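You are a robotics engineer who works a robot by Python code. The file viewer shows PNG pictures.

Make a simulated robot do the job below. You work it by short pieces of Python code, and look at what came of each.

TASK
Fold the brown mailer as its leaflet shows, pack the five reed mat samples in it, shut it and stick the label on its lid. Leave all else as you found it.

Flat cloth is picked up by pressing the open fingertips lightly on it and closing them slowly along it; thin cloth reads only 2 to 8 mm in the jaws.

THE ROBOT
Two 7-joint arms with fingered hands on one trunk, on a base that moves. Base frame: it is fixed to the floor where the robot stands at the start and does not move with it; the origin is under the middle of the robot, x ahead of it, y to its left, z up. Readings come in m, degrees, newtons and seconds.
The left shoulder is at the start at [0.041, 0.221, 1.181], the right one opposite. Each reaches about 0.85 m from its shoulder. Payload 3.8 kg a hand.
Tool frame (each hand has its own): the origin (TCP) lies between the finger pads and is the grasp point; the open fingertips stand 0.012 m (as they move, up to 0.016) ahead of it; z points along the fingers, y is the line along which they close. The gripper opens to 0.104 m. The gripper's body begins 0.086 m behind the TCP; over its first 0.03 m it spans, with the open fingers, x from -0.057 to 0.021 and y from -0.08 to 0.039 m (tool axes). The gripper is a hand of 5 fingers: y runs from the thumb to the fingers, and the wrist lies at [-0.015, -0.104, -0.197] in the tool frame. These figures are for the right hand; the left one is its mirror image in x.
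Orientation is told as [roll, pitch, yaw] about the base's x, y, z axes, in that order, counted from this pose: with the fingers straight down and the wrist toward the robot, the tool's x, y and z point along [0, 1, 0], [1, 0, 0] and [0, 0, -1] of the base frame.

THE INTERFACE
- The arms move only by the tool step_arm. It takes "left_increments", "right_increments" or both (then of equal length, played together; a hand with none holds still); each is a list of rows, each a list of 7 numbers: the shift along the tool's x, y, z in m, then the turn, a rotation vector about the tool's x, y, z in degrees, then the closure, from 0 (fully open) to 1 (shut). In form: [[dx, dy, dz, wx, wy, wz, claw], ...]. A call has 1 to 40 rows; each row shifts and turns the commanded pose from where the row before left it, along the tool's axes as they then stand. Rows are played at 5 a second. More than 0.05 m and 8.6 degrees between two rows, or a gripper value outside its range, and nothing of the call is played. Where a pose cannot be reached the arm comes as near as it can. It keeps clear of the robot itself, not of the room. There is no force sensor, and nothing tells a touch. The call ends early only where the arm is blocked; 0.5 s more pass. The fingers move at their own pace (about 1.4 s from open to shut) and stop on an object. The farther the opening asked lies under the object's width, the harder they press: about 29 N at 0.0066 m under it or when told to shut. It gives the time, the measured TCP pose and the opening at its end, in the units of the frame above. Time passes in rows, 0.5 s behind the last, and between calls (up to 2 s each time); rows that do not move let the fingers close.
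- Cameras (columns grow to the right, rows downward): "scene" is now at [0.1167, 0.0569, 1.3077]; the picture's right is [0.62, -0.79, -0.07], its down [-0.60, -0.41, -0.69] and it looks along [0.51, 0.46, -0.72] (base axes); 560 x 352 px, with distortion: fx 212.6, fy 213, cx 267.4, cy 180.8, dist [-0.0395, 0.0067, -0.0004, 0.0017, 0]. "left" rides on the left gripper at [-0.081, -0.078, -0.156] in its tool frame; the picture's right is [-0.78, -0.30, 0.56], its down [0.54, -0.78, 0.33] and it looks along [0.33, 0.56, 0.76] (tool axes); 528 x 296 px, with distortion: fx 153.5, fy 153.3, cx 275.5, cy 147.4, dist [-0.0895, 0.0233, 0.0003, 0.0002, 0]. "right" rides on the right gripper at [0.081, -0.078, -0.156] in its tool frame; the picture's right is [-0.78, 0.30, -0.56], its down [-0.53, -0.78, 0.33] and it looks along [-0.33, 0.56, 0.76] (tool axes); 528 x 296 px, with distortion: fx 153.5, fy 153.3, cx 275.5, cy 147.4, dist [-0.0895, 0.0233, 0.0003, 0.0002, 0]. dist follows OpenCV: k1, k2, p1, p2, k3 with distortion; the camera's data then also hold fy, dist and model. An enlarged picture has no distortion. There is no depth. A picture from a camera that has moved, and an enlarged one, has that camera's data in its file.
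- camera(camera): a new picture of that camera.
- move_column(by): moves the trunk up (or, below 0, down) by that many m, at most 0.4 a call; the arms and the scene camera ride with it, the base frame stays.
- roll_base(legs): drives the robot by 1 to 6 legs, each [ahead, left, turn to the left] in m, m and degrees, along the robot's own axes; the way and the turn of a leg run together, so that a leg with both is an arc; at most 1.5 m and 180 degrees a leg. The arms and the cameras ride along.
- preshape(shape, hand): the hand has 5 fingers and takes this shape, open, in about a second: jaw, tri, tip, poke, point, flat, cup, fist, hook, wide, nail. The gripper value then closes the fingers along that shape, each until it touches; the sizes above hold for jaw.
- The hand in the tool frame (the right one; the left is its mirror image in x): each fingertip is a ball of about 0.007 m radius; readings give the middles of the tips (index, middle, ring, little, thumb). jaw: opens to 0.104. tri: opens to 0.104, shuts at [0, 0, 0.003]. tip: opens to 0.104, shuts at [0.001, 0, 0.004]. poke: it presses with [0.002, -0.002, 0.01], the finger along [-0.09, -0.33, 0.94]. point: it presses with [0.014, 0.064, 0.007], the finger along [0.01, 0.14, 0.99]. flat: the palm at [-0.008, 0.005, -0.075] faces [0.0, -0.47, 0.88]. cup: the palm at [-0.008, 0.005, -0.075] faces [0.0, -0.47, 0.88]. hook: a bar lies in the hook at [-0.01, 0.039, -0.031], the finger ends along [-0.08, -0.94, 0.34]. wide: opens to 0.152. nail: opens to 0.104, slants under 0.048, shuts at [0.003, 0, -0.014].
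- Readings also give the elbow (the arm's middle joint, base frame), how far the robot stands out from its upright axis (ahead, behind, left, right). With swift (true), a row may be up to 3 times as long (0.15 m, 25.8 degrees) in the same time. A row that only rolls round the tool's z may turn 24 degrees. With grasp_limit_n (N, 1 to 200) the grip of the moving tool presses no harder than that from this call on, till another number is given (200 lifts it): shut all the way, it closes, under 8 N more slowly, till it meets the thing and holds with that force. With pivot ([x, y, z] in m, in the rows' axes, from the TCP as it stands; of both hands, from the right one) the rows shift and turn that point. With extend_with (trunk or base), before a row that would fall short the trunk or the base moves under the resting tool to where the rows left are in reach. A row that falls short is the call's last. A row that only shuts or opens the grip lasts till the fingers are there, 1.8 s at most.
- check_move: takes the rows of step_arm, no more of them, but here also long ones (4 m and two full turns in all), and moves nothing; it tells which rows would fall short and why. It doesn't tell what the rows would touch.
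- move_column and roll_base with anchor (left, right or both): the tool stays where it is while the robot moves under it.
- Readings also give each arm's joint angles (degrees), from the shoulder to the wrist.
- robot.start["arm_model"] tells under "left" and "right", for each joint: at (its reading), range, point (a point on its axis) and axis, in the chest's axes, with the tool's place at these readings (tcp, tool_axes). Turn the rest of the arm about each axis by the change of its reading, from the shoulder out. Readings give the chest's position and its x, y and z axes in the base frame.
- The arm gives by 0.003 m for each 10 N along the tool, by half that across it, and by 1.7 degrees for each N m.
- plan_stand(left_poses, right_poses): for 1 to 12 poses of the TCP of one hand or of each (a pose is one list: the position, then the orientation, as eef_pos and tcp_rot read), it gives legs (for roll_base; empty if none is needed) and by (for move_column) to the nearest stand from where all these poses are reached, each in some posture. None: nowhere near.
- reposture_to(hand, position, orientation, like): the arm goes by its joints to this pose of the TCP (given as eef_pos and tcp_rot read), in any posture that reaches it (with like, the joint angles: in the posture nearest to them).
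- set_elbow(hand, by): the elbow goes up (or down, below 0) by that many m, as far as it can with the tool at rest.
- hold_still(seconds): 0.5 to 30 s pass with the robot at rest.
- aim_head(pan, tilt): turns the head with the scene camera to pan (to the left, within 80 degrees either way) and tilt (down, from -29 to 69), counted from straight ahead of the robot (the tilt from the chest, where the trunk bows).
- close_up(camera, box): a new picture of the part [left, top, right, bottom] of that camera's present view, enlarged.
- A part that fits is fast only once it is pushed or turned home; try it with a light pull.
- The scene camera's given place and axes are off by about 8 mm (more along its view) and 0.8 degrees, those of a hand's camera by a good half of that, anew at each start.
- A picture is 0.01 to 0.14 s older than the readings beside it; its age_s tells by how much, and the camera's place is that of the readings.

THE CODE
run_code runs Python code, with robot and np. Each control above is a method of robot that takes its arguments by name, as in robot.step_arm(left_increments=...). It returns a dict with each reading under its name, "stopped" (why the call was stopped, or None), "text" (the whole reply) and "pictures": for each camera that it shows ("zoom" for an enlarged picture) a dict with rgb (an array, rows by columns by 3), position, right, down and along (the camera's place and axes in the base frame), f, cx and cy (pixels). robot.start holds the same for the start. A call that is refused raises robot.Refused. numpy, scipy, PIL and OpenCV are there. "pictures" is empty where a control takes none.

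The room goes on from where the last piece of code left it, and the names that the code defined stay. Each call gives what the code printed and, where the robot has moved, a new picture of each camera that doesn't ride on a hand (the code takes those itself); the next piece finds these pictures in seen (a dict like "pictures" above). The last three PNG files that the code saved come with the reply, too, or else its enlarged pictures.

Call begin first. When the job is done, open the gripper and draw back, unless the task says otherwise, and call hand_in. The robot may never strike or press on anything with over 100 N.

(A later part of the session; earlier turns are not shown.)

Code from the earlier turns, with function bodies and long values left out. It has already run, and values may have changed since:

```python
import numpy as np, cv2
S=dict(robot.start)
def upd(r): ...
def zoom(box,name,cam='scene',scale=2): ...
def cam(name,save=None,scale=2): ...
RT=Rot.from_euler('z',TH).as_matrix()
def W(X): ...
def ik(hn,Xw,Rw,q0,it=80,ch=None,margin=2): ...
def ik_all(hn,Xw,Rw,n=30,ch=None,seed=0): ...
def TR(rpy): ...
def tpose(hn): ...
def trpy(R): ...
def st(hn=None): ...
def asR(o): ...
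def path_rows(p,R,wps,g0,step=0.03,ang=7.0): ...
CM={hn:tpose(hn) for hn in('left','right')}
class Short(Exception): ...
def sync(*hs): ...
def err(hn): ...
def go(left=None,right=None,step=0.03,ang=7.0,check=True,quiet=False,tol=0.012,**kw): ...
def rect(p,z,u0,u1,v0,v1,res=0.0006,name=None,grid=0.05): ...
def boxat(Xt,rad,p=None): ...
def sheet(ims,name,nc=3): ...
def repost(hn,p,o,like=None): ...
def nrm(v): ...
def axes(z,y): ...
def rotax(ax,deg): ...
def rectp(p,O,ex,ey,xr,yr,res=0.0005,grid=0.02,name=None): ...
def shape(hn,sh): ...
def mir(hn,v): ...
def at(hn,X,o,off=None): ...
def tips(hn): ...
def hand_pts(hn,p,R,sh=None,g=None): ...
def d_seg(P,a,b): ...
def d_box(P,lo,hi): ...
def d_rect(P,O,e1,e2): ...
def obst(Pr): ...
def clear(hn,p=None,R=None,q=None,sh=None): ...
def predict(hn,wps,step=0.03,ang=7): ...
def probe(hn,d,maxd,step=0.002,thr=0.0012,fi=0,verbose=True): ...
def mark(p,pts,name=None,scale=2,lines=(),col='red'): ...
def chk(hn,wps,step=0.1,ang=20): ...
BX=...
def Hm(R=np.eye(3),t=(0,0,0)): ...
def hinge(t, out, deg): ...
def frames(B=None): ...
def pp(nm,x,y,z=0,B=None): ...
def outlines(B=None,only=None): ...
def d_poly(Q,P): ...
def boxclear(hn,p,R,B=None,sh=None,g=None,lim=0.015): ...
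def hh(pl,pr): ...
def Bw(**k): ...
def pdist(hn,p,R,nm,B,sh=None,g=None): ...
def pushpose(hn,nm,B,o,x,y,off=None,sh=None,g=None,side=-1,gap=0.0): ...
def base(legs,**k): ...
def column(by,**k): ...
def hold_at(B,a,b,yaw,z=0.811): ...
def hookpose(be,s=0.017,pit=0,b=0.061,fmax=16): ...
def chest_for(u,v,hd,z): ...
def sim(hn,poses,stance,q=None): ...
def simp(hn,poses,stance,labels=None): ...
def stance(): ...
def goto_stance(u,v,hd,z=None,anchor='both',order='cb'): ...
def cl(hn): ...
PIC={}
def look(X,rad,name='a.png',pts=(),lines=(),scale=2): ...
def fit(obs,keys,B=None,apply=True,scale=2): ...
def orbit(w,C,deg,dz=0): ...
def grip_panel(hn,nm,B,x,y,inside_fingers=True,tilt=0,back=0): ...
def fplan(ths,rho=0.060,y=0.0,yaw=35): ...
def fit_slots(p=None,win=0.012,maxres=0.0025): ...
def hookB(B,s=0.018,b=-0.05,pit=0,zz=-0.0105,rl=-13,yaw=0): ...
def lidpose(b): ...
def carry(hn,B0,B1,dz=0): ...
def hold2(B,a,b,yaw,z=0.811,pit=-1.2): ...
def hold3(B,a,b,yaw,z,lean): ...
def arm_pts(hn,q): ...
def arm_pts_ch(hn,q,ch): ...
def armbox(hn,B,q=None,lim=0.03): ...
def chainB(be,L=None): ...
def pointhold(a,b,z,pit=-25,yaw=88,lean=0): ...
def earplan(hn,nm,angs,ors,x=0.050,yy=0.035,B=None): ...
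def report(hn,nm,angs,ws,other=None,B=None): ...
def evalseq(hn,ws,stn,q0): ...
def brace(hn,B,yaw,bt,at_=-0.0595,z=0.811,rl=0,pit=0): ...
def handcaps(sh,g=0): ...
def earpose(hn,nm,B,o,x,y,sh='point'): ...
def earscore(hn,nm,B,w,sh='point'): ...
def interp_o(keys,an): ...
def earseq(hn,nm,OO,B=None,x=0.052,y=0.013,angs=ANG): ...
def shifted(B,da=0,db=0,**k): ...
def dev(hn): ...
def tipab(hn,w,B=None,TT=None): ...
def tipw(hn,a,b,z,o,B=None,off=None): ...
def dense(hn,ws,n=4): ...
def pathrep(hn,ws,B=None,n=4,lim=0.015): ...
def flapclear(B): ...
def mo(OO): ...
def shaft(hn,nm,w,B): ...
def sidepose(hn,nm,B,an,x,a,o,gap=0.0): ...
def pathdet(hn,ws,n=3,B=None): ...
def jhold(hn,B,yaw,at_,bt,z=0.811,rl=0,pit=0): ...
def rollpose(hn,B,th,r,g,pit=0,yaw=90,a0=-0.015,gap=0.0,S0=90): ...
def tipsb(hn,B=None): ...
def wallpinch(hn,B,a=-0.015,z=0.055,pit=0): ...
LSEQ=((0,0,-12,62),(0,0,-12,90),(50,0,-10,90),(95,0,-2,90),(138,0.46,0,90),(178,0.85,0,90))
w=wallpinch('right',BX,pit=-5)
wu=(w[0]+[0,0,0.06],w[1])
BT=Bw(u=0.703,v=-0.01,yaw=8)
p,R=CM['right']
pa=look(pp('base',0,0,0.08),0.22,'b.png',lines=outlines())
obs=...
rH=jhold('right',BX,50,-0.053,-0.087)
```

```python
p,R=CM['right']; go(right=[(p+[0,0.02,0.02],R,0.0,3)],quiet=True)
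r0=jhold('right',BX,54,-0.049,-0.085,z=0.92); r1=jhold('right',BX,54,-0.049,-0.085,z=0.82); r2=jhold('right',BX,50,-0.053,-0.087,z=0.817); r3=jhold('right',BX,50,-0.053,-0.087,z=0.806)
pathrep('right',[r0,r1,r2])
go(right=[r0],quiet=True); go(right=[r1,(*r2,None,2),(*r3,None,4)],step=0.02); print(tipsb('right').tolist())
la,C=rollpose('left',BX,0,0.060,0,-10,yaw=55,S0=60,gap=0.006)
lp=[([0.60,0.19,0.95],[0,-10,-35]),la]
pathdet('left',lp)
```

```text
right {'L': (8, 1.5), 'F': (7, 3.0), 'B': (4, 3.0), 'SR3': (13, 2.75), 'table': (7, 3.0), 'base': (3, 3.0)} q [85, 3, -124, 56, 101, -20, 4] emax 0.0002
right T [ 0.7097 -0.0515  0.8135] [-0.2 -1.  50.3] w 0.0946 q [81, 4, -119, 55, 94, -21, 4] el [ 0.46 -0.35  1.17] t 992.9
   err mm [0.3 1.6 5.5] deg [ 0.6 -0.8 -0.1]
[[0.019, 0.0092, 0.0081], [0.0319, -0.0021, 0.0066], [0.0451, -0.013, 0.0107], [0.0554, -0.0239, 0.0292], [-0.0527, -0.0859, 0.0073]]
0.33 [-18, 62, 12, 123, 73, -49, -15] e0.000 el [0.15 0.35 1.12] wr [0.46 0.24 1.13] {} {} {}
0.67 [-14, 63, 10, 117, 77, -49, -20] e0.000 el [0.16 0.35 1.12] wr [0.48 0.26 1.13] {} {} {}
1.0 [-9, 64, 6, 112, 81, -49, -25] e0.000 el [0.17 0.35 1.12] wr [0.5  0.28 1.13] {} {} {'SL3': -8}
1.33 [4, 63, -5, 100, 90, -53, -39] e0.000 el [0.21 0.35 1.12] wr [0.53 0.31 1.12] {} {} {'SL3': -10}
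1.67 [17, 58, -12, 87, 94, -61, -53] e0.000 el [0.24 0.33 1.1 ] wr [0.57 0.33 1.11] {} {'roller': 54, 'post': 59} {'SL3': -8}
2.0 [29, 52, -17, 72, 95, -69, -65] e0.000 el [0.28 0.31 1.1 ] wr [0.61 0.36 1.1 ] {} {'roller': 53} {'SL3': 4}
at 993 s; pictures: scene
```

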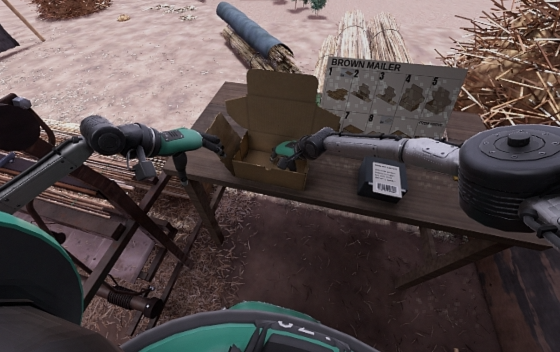

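```python
la,C=rollpose('left',BX,0,0.055,0,-10,yaw=55,S0=61,gap=0.004,a0=-0.025)
lp=[([0.56,0.235,0.93],[0,-10,-35]),(la[0]+[-0.05,0.008,-0.003],asR([0,-10,-50])),la]
pathdet('left',lp)
```

```text
0.33 [-25, 60, 18, 123, 75, -49, -20] e0.000 el [0.13 0.34 1.11] wr [0.45 0.26 1.13] {} {} {}
0.67 [-26, 59, 21, 118, 82, -50, -29] e0.000 el [0.13 0.34 1.11] wr [0.45 0.29 1.12] {} {} {}
1.0 [-26, 59, 23, 112, 87, -51, -37] e0.000 el [0.13 0.34 1.11] wr [0.46 0.33 1.11] {} {'roller': 50, 'post': 55} {}
1.33 [-17, 62, 14, 105, 93, -52, -44] e0.000 el [0.15 0.35 1.12] wr [0.48 0.34 1.1 ] {} {'roller': 41, 'post': 46} {}
1.67 [-6, 63, 4, 98, 98, -54, -52] e0.000 el [0.18 0.35 1.12] wr [0.51 0.34 1.1 ] {'roller': 55, 'post': 58} {'roller': 36, 'post': 38} {}
2.0 [6, 61, -5, 90, 100, -60, -59] e0.000 el [0.21 0.34 1.11] wr [0.54 0.35 1.09] {'roller': 57, 'post': 50} {'roller': 42, 'post': 31} {}
2.33 [13, 59, -10, 86, 99, -62, -60] e0.000 el [0.23 0.33 1.1 ] wr [0.56 0.35 1.09] {'post': 55} {'roller': 51, 'post': 37} {'SL3': 6}
2.67 [20, 56, -13, 81, 97, -65, -62] e0.000 el [0.25 0.33 1.1 ] wr [0.58 0.35 1.09] {} {'roller': 49, 'post': 47} {'SL3': 3}
3.0 [26, 53, -16, 76, 96, -68, -64] e0.000 el [0.27 0.32 1.1 ] wr [0.6  0.35 1.09] {} {'roller': 52, 'post': 60} {'SL3': -1}
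at 993 s; pictures: none, as the robot has not moved
```

```python
upd(robot.set_elbow(hand='left',by=-0.04)); st('left')
go(left=[lp[0]],step=0.025); print(cl('left'))
pathrep('left',lp[1:])
go(left=[lp[1]],step=0.025); print(cl('left'))
go(left=[lp[2]],step=0.02); print(cl('left'))
look(pp('base',0,0.1,0.1),0.2,'b.png',lines=outlines(only=['base','F','B','L','SL','SL3']))
```

```text
left T [0.5483 0.1303 0.9621] [  0.1 -10.  -34.9] w 0.1013 q [-17, 51, 14, 129, 66, -59, -14] el [0.14 0.32 1.07] t 995.9
left T [0.5589 0.2358 0.9307] [  0.1 -10.  -34.9] w 0.1013 q [-20, 50, 24, 112, 81, -59, -37] el [0.13 0.32 1.08] t 997.4
   err mm [-1.1  0.8  0.7] deg [ 0.1 -0.1  0.1]
{'roller': 0.05, 'post': 0.055}
left {'roller': (37, 0.5), 'post': (31, 1.0), 'SL3': (-1, 2.0)} q [25, 49, -9, 76, 90, -72, -63] emax 0.0000
left T [0.6135 0.2379 0.9141] [  0.   -9.8 -50.1] w 0.1013 q [6, 54, 3, 91, 92, -67, -57] el [0.21 0.32 1.08] t 998.9
   err mm [-1.6  0.1 -0.2] deg [ 0.2  0.1 -0.1]
{'roller': 0.041, 'post': 0.031}
left T [0.6644 0.2315 0.9176] [  0.1 -10.2 -54.8] w 0.1013 q [24, 48, -8, 76, 89, -73, -64] el [0.27 0.3  1.08] t 1000.8
   err mm [-0.7  1.7  0.3] deg [-0.1 -0.2 -0.2]
{'roller': 0.064, 'post': 0.059}
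at 1001 s; pictures: scene, b.png
```

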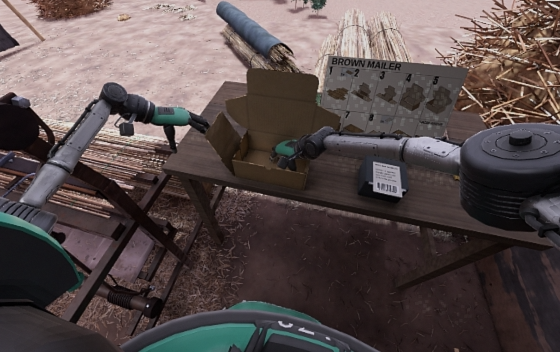

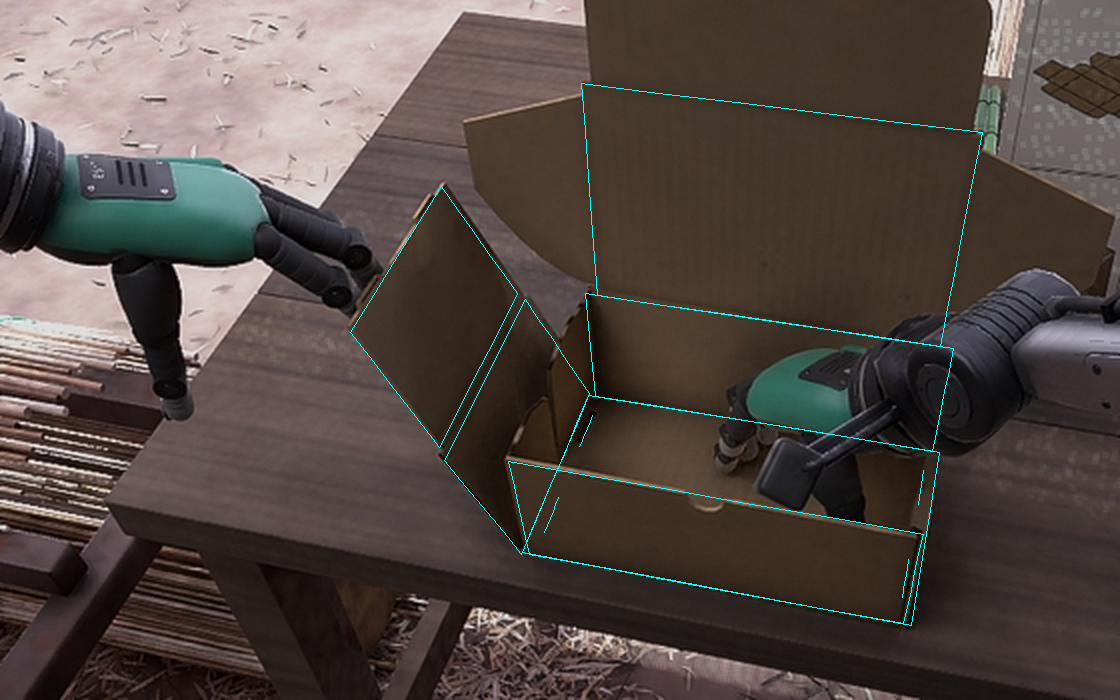

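```python
seq=((0,0,-10,76,65),(0,0,-10,90,76),(17,0,-10,90,82),(34,0,-10,90,86),(50,0,-10,90,90),(65,0,-8,90,90),(80,0,-5,90,90),(95,0,-2,90,90),(110,0.2,0,90,90))
ws=[(*rollpose('left',BX,th,0.058,g,pit,S0=s0,yaw=yw,a0=-0.018)[0],g,4) for th,g,pit,s0,yw in seq]
pathrep('left',ws,Bw(SL=90,SL2=90,SL3=90),n=1)
go(left=ws[:5]); print(cl('left'),err('right')[0].round(4))
go(left=ws[5:]); print(tipsb('left').tolist(),err('right')[0].round(4))
look(pp('base',0,0.06,0.06),0.14,'b.png',lines=outlines(Bw(SL=90,SL2=55,SL3=55),only=['base','F','B','SL','SL2','SL3']))
```

```text
left {'hh': (34, 9.0)} q [52, 28, -33, 52, 79, -88, -84] emax 0.0001
left T [0.7037 0.1255 0.9334] [  0.3 -10.3 -89.4] w 0.1035 q [54, 31, -25, 49, 86, -94, -89] el [0.39 0.23 1.11] t 1007.4
   err mm [-0.9  1.8  1.9] deg [-0.3 -0.3  0.3]
{} [0.0024 0.0036 0.0061]
left T [0.7042 0.0914 0.8855] [  0.4  -0.2 -89.5] w 0.0856 q [51, 27, -31, 53, 77, -88, -84] el [0.39 0.21 1.09] t 1011.2
   err mm [-0.6  0.5  1.4] deg [-0.2 -0.4  0.1]
[[-0.0249, 0.0529, 0.0782], [-0.0076, 0.0557, 0.0783], [0.0084, 0.0542, 0.0816], [0.0238, 0.055, 0.0962], [-0.0185, 0.1537, 0.0785]] [0.0022 0.0035 0.0064]
at 1011 s; pictures: scene, b.png
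```

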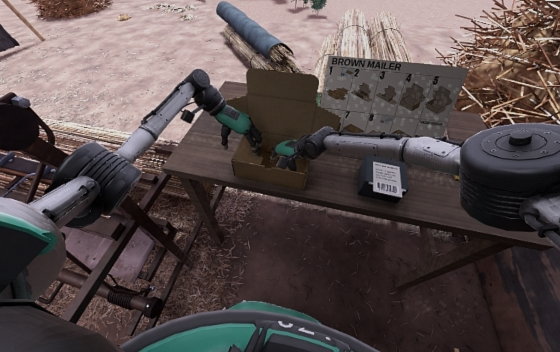

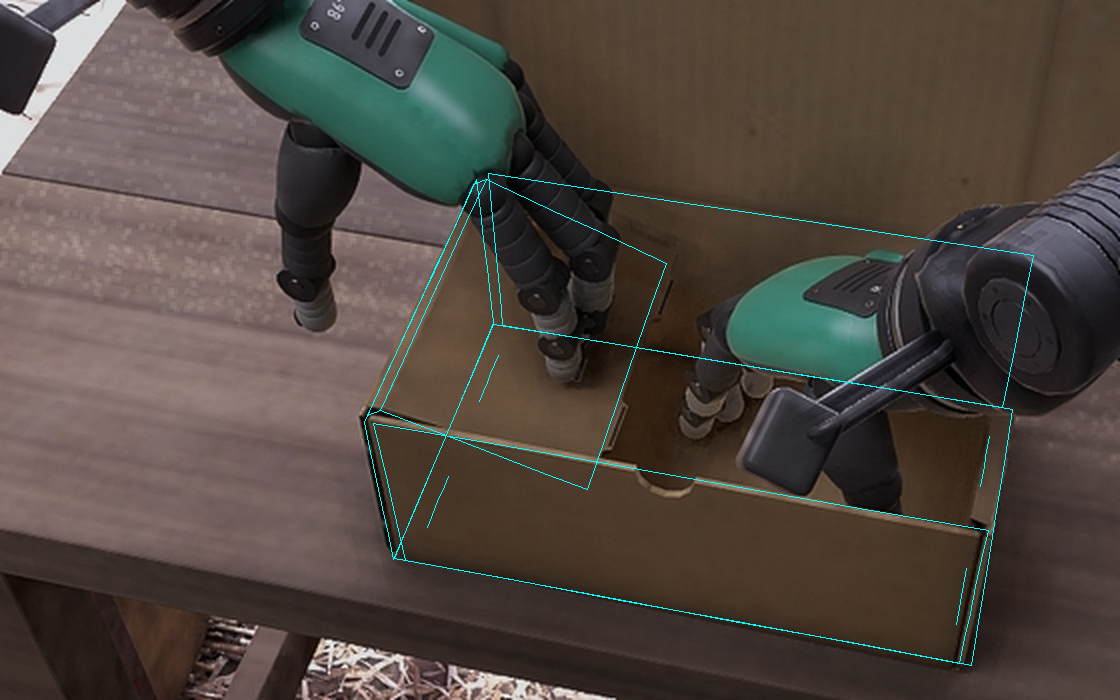

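```python
BX.update(shifted(BX,0.001,0.002))
for th,g in((124,0.32),(138,0.46),(152,0.59),(164,0.70),(175,0.80)):
    w,C=rollpose('left',BX,th,0.058,g,0,a0=-0.015); go(left=[(*w,g,4)],quiet=True); print(th,tipsb('left')[[0,1,2,4]].tolist(),S['left_grip_width'],err('left')[0].round(4),err('right')[0].round(4))
p,R=CM['left']
go(left=[(p,R,0.92,4)],quiet=True); print(tipsb('left')[[0,1,2,4]].tolist(),S['left_grip_width'],err('left')[0].round(4))
look(pp('base',0.0,0.10,0.03),0.07,'b.png')
```

```text
124 [[-0.0214, 0.0562, 0.0624], [-0.0045, 0.0575, 0.0632], [0.0119, 0.0575, 0.0663], [-0.0163, 0.1437, 0.0636]] 0.0734 [-0.0009  0.      0.0006] [0.0024 0.0034 0.006 ]
138 [[-0.0214, 0.0651, 0.0505], [-0.0038, 0.0633, 0.0501], [0.0119, 0.0646, 0.0548], [-0.015, 0.1353, 0.0514]] 0.0563 [-0.0003 -0.0001  0.0015] [0.0023 0.0033 0.0062]
152 [[-0.0205, 0.0749, 0.0383], [-0.0038, 0.0739, 0.0382], [0.0118, 0.0736, 0.0427], [-0.0146, 0.1285, 0.0388]] 0.0412 [-0.0003 -0.      0.0006] [0.0022 0.0033 0.0061]
164 [[-0.021, 0.0842, 0.0321], [-0.0046, 0.0835, 0.0318], [0.0119, 0.0825, 0.0365], [-0.0149, 0.1231, 0.0342]] 0.0306 [-0.0003 -0.0012  0.0017] [0.0023 0.0034 0.006 ]
175 [[-0.0192, 0.0929, 0.0319], [-0.004, 0.0919, 0.0315], [0.0122, 0.0918, 0.0343], [-0.0157, 0.1214, 0.0345]] 0.0234 [ 0.0005 -0.0022  0.0045] [0.0018 0.003  0.0062]
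[[-0.0217, 0.1013, 0.0291], [-0.0043, 0.1002, 0.0294], [0.0119, 0.0998, 0.033], [-0.0158, 0.1192, 0.0326]] 0.0143 [-0.0002  0.0013  0.0025]
at 1021 s; pictures: scene, b.png
```

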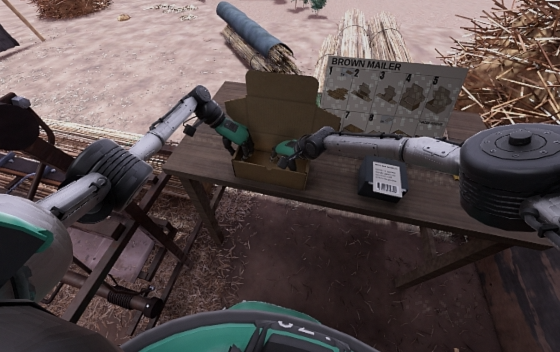

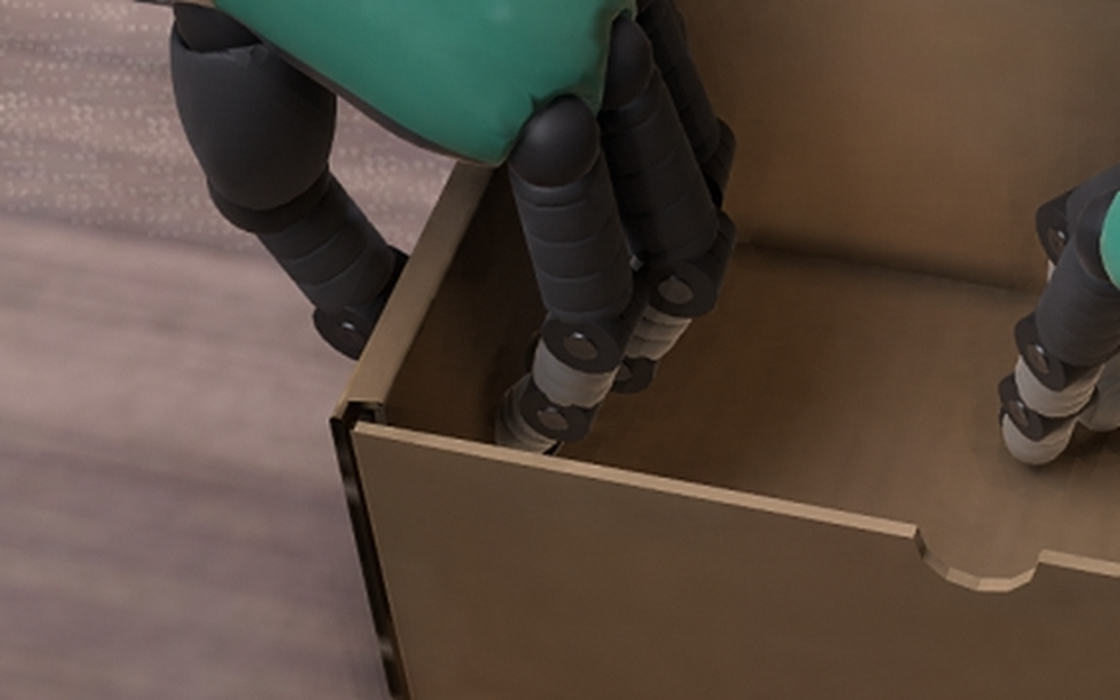

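```python
p,R=CM['left']
go(left=[(p+[0,0,-0.003],R,None,4)],quiet=True); print(tipsb('left')[[0,1,2,4]].tolist(),S['left_grip_width'],err('left')[0].round(4))
upd(robot.hold_still(seconds=8))
go(left=[(p+[0,0,0.001],R,None,2),(p+[0,-0.002,0.004],R,0.6,4)],quiet=True); print(tipsb('left')[[0,1,2,4]].tolist())
look(pp('base',0.0,0.10,0.03),0.07,'b.png')
```

```text
[[-0.0215, 0.1008, 0.0288], [-0.0052, 0.1013, 0.0302], [0.0117, 0.1004, 0.0332], [-0.0164, 0.1205, 0.0319]] 0.0144 [0.     0.0008 0.0052]
[[-0.0198, 0.0833, 0.0313], [-0.003, 0.0838, 0.0314], [0.0134, 0.0838, 0.035], [-0.0136, 0.1403, 0.0322]]
at 1035 s; pictures: scene, b.png
```

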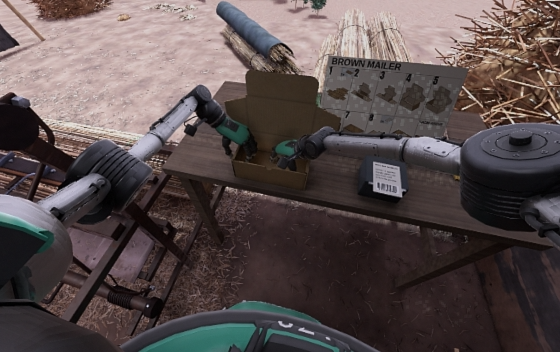

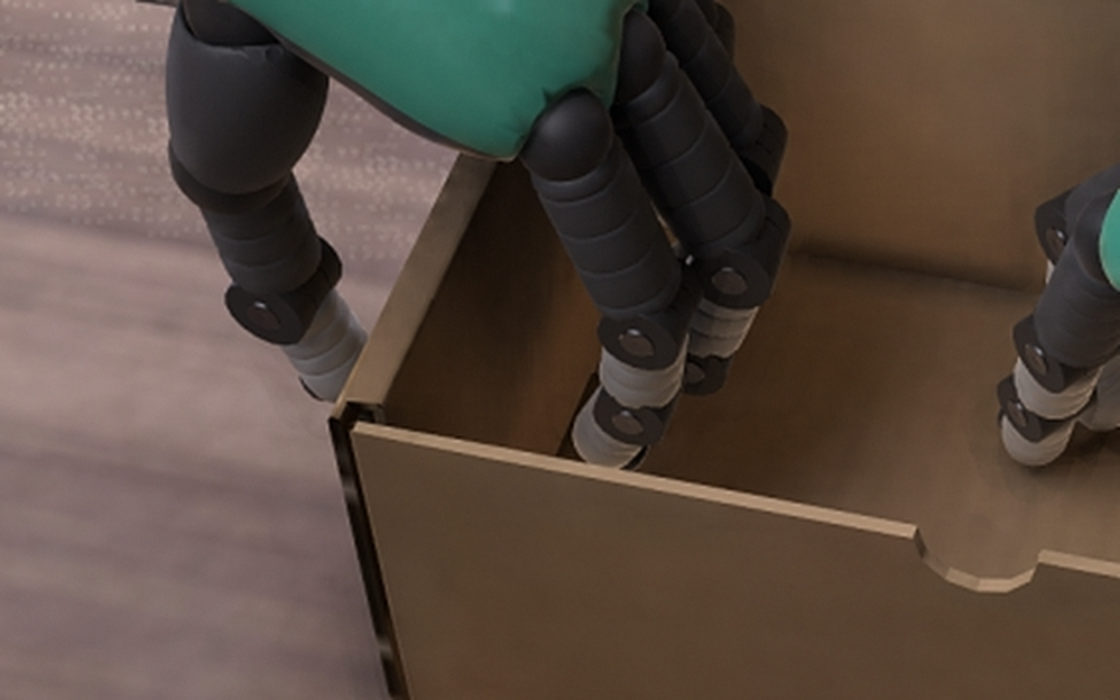

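```python
p,R=CM['left']; ws=[(p+[0,0,0.085],R),([0.60,0.12,0.95],[0,-8,-50])]
BX.update(SL=90,SL2=90,SL3=90,FL=90,BL=90)
pathrep('left',ws)
go(left=ws,step=0.025); print(cl('left'))
look(pp('base',0.0,0.09,0.03),0.08,'b.png')
pr=cam('right','r.png',2)
```

```text
left {'FL': (14, 0.25), 'SL': (10, 0.25), 'SL2': (11, 0.5), 'table': (47, 0.25)} q [7, 52, -4, 111, 77, -65, -33] emax 0.0001
left T [0.5993 0.12   0.9505] [  0.1  -8.1 -49.8] w 0.0413 q [7, 53, -5, 111, 78, -64, -33] el [0.21 0.32 1.07] t 1039.6
   err mm [-0.7  0.   0.5] deg [-0.  -0.1  0.2]
{}
at 1040 s; pictures: scene, b.png, r.png
```

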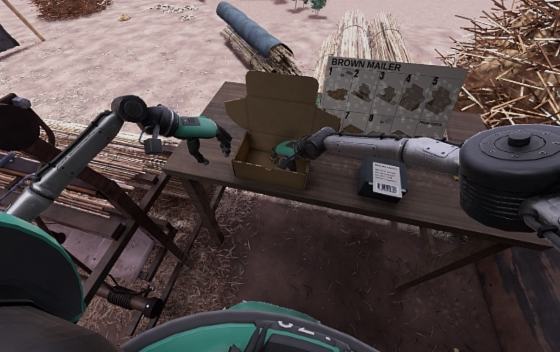

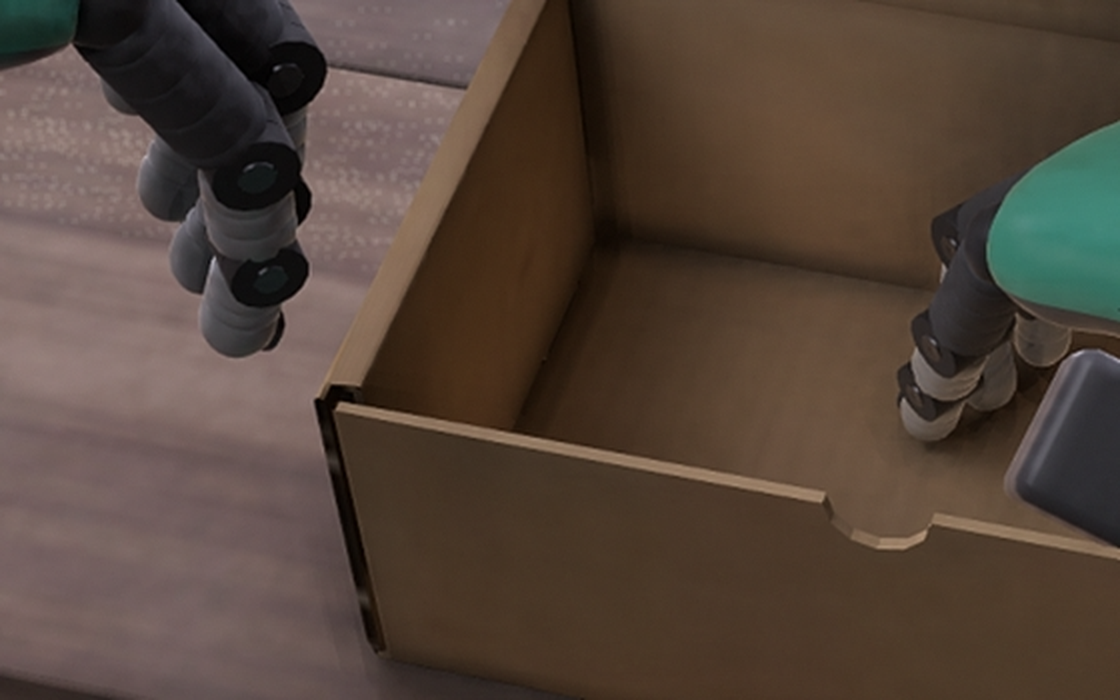

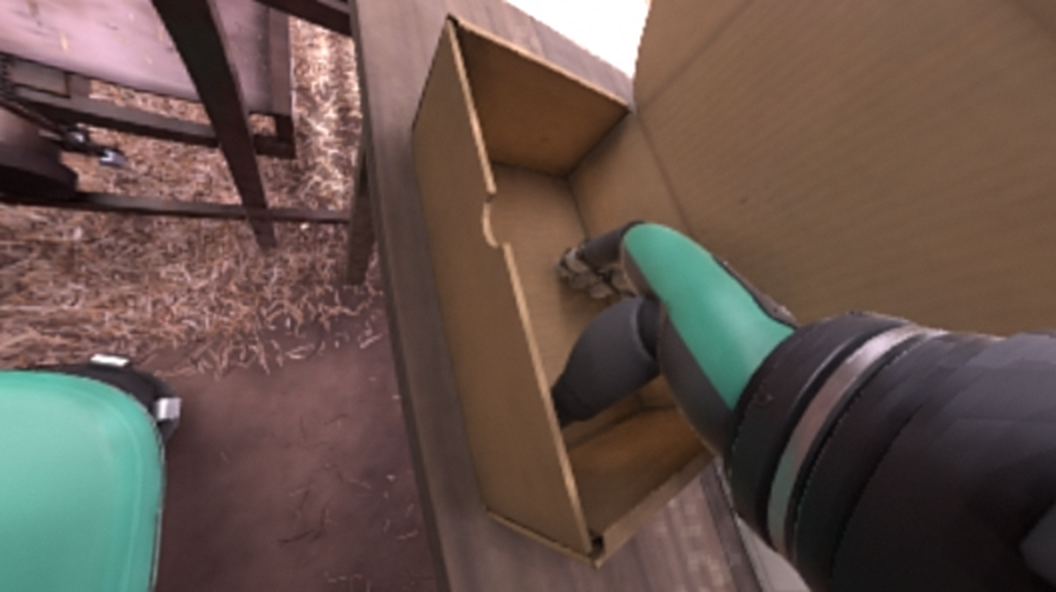

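```python
z=zoom([230,50,310,100],'r.png',cam='right')
p,R=CM['right']; R2=rotax([0,0,1],3)@R
ws=[(p+[0.002,0.003,0.014],R2),(p+[0.0,0.003,0.12],R2),([0.53,-0.15,0.93],[0,-10,30])]
pathrep('right',ws)
go(right=[(*ws[0],None,3),ws[1],ws[2]],step=0.025)
z=zoom([315,100,395,150],'a.png'); z=zoom([375,108,455,158],'b.png')
```

```text
right {'base': (-4, 0.25), 'F': (7, 0.25), 'B': (5, 0.25), 'SR3': (11, 0.25), 'table': (0, 0.25), 'L': (8, 1.5)} q [95, 42, -121, 131, 18, -55, 90] emax 0.0002
right T [ 0.53   -0.1496  0.93  ] [  0.1 -10.3  29.9] w 0.0954 q [92, 43, -118, 132, 18, -56, 88] el [ 0.4  -0.53  1.23] t 1046.8
   err mm [-0.   0.4  0. ] deg [ 0.2 -0.2 -0.1]
at 1047 s; pictures: scene, r.png, a.png, b.png
```

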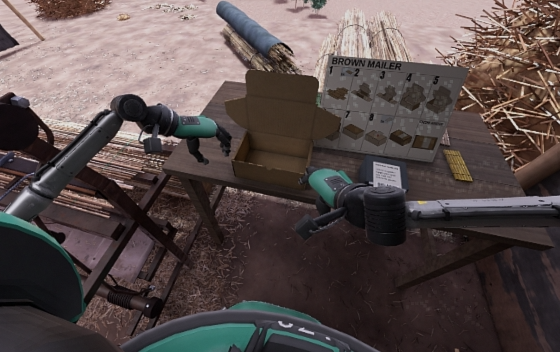

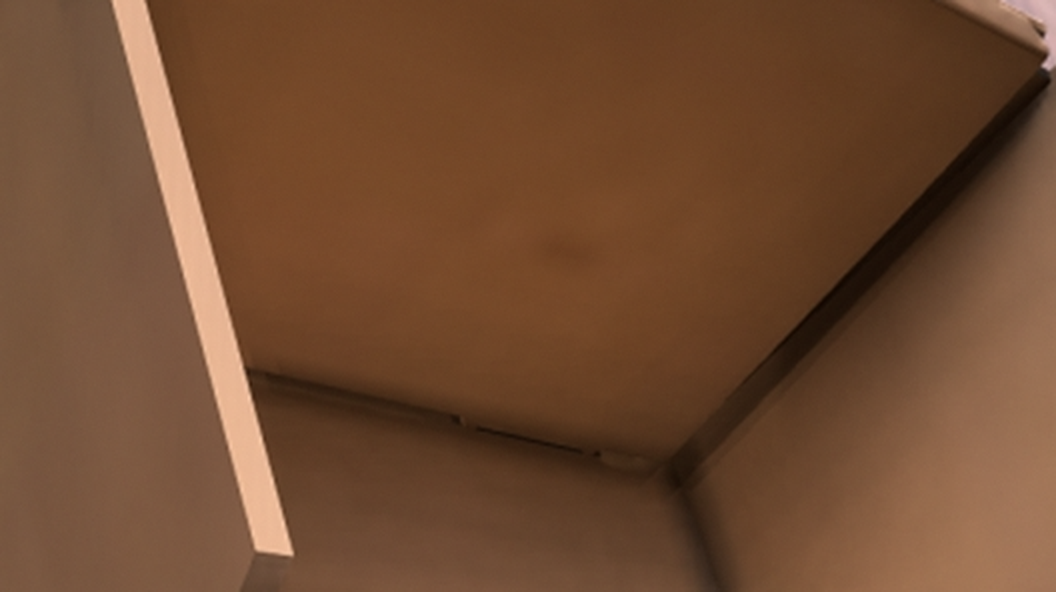

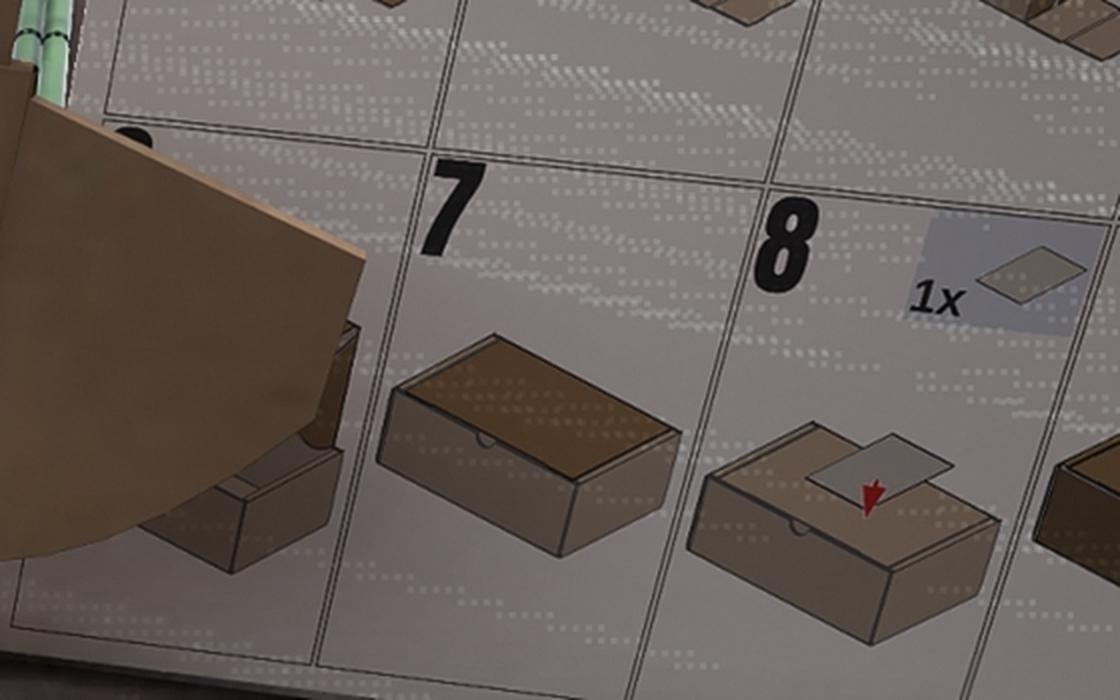

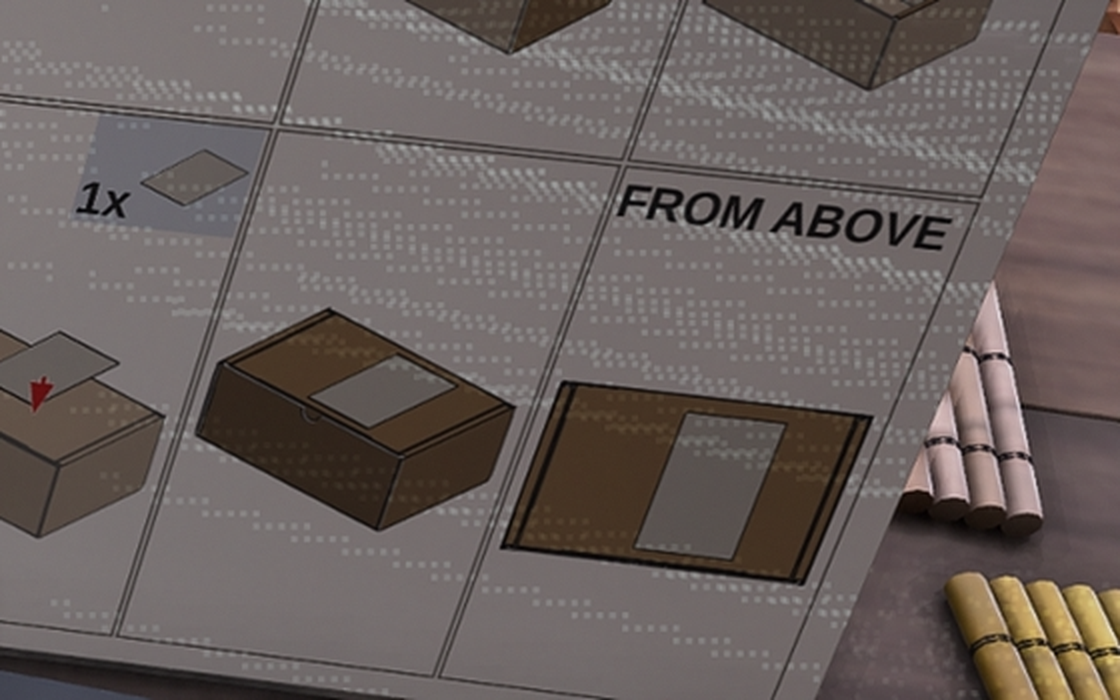

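```python
p,R=CM['left']; go(left=[([0.56,0.14,1.02],[0,-25,-30])],quiet=True); print(cl('left'))
shape('left','flat'); upd(robot.hold_still(seconds=0.5)); print(np.array(S['left_fingertips']))
for c in handcaps('flat',0)[6:]: print('  ',[np.round(x,3).tolist() if not np.isscalar(x) else x for x in c])
upd(robot.aim_head(pan=12,tilt=42))
pa=look(pp('base',0.03,0,0.15),0.26,'b.png',lines=outlines(only=['base','F','B','L','Tk','DL','DR','SL','SR']))
```

```text
{}
[[-0.0116  0.0955 -0.024 ]
 [ 0.0095  0.1064 -0.019 ]
 [ 0.0333  0.0975 -0.0236]
 [ 0.0548  0.0761 -0.0352]
 [-0.0404  0.0557 -0.0467]]
   [[0.01, 0.033, -0.085], [0.01, 0.093, -0.02], 0.009]
   [[-0.011, 0.033, -0.085], [-0.011, 0.102, -0.015], 0.009]
   [[-0.031, 0.033, -0.085], [-0.031, 0.09, -0.015], 0.009]
   [[-0.052, 0.03, -0.085], [-0.052, 0.069, -0.028], 0.009]
   [[0.015, -0.027, -0.1], [0.042, 0.056, -0.047], 0.012]
at 1054 s; pictures: scene, b.png
```

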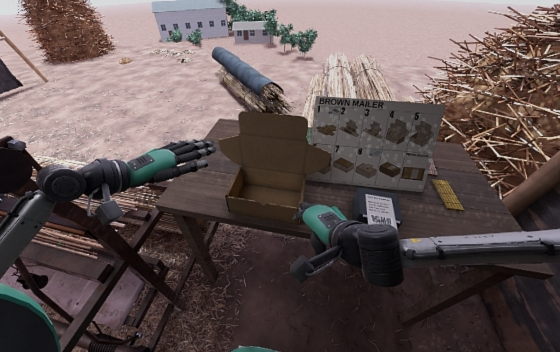

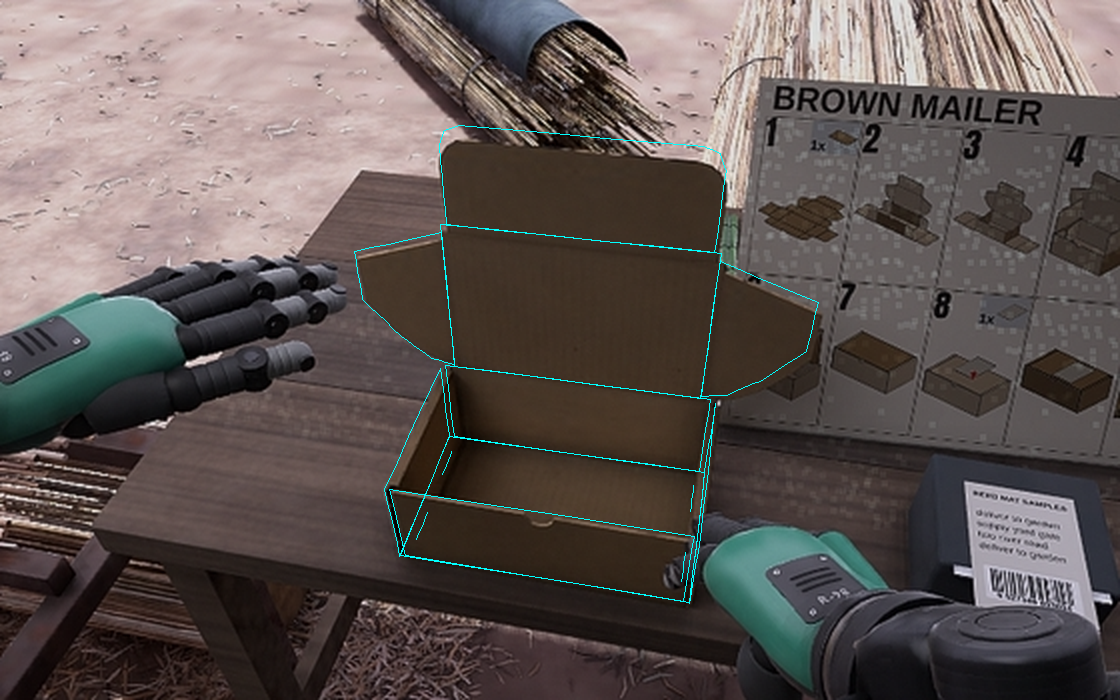

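```python
pa=look(pp('L',0.12,0,0),0.15,'a.png',lines=outlines(only=['L','Tk','DL','DR']))
pr=cam('right',None,2); mark(pr,[],'r.png',2,outlines(only=['base','F','B','L','Tk','DL','DR']))
pl=cam('left',None,2); mark(pl,[],'l.png',2,outlines(only=['base','F','B','L','Tk','DL','DR']))
```

```text
at 1056 s; pictures: a.png, r.png, l.png
```

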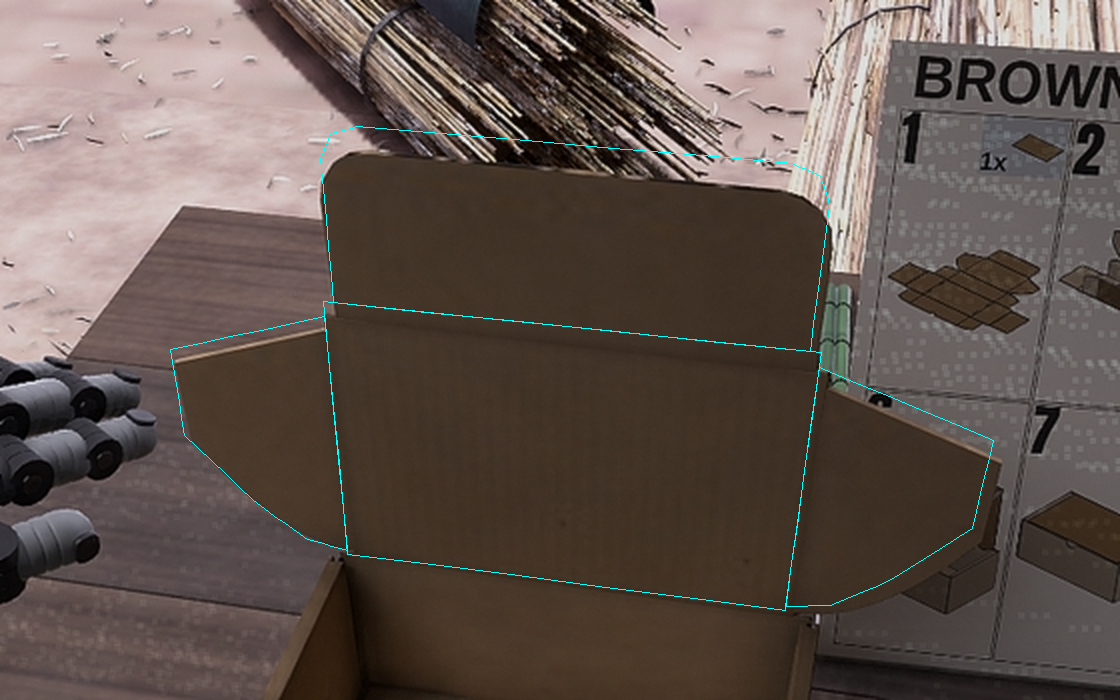

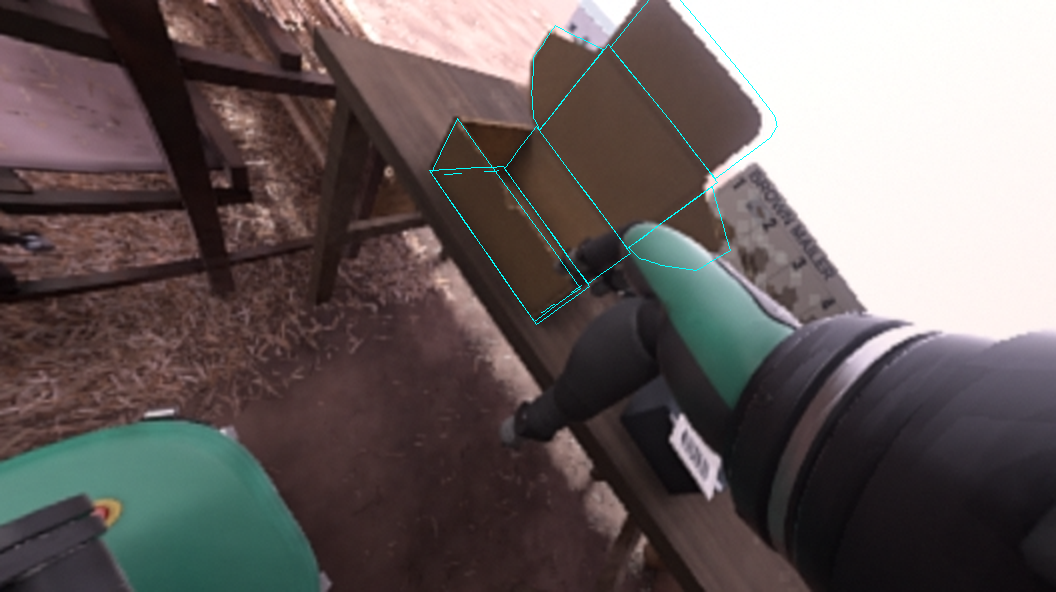

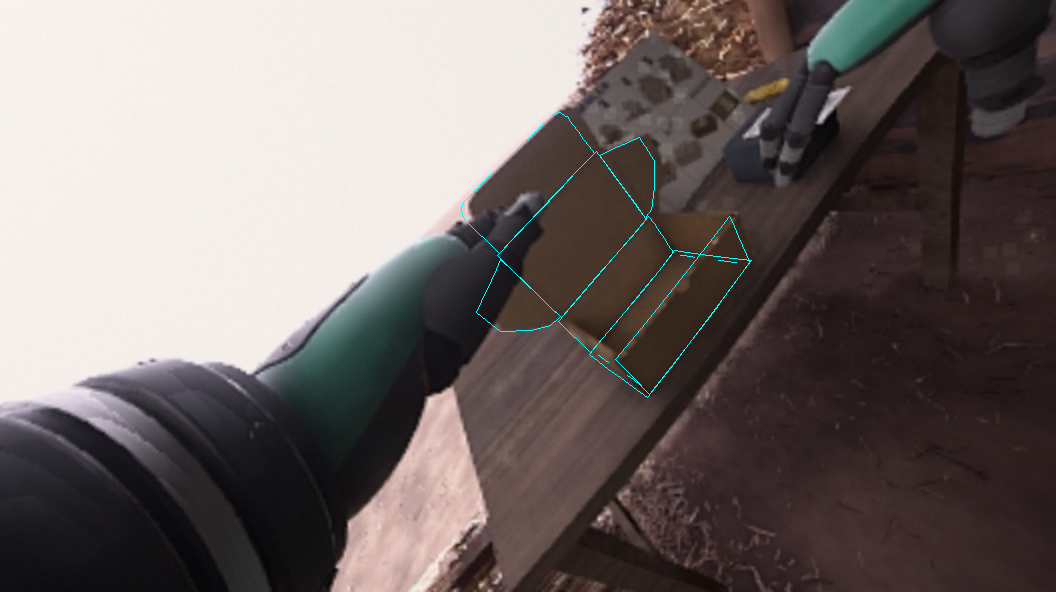

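```python
pb=PIC['b.png']
obs=[(pa,'L',0.135,0.1056,326,316),(pa,'L',0.135,-0.1056,820,371),(pa,'DL',0.0745,-0.103,174,362),(pa,'DR',0.0745,0.103,1001,464),(pa,'Tk',0.078,0.085,356,152),(pa,'Tk',0.078,-0.085,788,191),(pa,'L',0,0.1056,347,556),(pa,'L',0,-0.1056,786,613),
 (pb,'F',0.0845,-0.1134,392,490),(pb,'F',0.0845,0.1134,693,538),(pb,'F',0,-0.1134,404,554),(pb,'F',0,0.1134,686,601)]
BX.update(B=88,F=88.5)
fit(obs,['u','v','yaw','L','Tk'])
FN=nrm([0,-0.70,0.71]); FP=np.array([-0.008,0.068,-0.048])+FN*0.008
def tuckpose(B,L,Tk,tau,b=0.035,yaw=-25,gap=0.0,x=0.078):
    C={**B,'L':L,'Tk':Tk}; E=pp('Tk',x,b,-0.0015,C)
    R=rotax([0,0,1],B['yaw'])@rotax([0,1,0],-tau)@asR([0,-44.6,yaw])
    return at('left',E-R@FN*gap,R,FP),C
L0=BX['L']; rH=jhold('right',BX,50,-0.053,-0.087)
TSEQ=((L0,0,-15),(L0+7,5,-10),(L0+7,20,-3),(L0+4,40,4),(L0+2,60,11),(L0,80,18),(L0,95,26))
q=np.array(S['left_joint angles'],float)
for L,Tk,tau in TSEQ:
    w,C=tuckpose(BX,L,Tk,tau); q,e=ik('left',W(w[0]),RT@w[1],q)
    print(round(L),Tk,w[0].round(3),q.round(0).astype(int).tolist(),round(e,3),boxclear('left',*w,C,lim=0.015),{k:float(v) for k,v in clear('left',*w,q)[2].items() if v<0.08},round(hh(w,rH),3))
```

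```text
{'u': 0.7236, 'v': -0.0111, 'yaw': -0.5398, 'L': 3.1744, 'Tk': 0.6808} rms px 3.5
3 0 [0.758 0.023 1.034] [29, 33, -19, 102, 45, -45, 3] 0.0 {'Tk': (-8, (52, 50, -56))} {} 0.123
10 5 [0.732 0.023 1.028] [20, 36, -17, 109, 42, -39, 4] 0.0 {'Tk': (-8, (52, 50, -56))} {} 0.108
10 20 [0.721 0.023 1.019] [13, 36, -16, 111, 39, -29, 2] 0.0 {'Tk': (-8, (52, 50, -57))} {} 0.089
7 40 [0.718 0.023 1.004] [9, 36, -17, 110, 38, -17, -3] 0.0 {'Tk': (-8, (52, 50, -57))} {} 0.07
5 60 [0.718 0.023 0.984] [7, 37, -20, 105, 38, -3, -6] 0.0 {'Tk': (-8, (52, 50, -57))} {} 0.057
3 80 [0.724 0.023 0.961] [9, 37, -27, 97, 37, 12, -8] 0.0 {'Tk': (-8, (52, 50, -56))} {} 0.049
3 95 [0.733 0.023 0.943] [14, 36, -33, 87, 33, 27, -8] 0.0 {'Tk': (-8, (52, 50, -57))} {} 0.051
at 1056 s; pictures: none, as the robot has not moved
```

```python
_hc4=handcaps
def handcaps(sh,g=0):
    if sh=='flat':
        C=_hc4('jaw',0)[:6]
        for x0,t in zip((0.008,-0.010,-0.028,-0.045),([0.0116,0.0955,-0.024],[-0.0095,0.1064,-0.019],[-0.0333,0.0975,-0.0236],[-0.0548,0.0761,-0.0352])): C.append(([x0,0.033,-0.085],t,0.008))
        C.append(([0.015,-0.027,-0.1],[0.0404,0.0557,-0.0467],0.011)); return C
    return _hc4(sh,g)
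r0=jhold('right',BX,54,-0.049,-0.085,z=0.92); r1=jhold('right',BX,54,-0.049,-0.085,z=0.82); r2=jhold('right',BX,50,-0.053,-0.087,z=0.817); r3=jhold('right',BX,50,-0.053,-0.087,z=0.806)
r0=(r0[0]+[-0.012,0,0],r0[1]); r05=(r0[0]+[0.006,0,-0.04],r0[1])
pathrep('right',[r0,r05,r1,r2])
go(right=[r0],quiet=True); go(right=[r05,r1,(*r2,None,2),(*r3,None,4)],step=0.02)
w,C=tuckpose(BX,L0,0,-12,gap=0.02); wu=(w[0]+[-0.07,0.02,0.045],w[1])
pathrep('left',[wu,(w[0]+[0,0,0.02],w[1]),w],lim=0.03)
go(left=[wu,(w[0]+[0,0,0.02],w[1]),w]); print(cl('left'))
look(pp('Tk',0.05,0.03,0),0.14,'a.png',lines=outlines(only=['L','Tk']))
pl=cam('left',None,2); mark(pl,[],'l.png',2,outlines(only=['L','Tk']))
```

```text
right {'F': (6, 1.75), 'L': (12, 2.25), 'SR3': (13, 3.75), 'B': (4, 3.75), 'table': (7, 4.0), 'base': (3, 4.0)} q [85, 2, -125, 56, 100, -19, 6] emax 0.0002
right T [ 0.7098 -0.0499  0.812 ] [-0.2 -0.8 49.8] w 0.0948 q [80, 4, -117, 55, 90, -22, 7] el [ 0.45 -0.35  1.17] t 1063.4
   err mm [1.  2.1 4. ] deg [ 0.5 -0.7  0.3]
left {'Tk': (19, 3.0)} q [30, 33, -20, 102, 45, -44, 3] emax 0.0001
left T [0.7623 0.0219 1.054 ] [ -5.8 -33.6 -21.8] w 0.0001 q [29, 32, -18, 102, 44, -45, 2] el [0.31 0.23 1.04] t 1066.6
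   err mm [-3.6 -0.5  1.8] deg [ 0.2 -0.1  0. ]
{}
at 1067 s; pictures: scene, a.png, l.png
```

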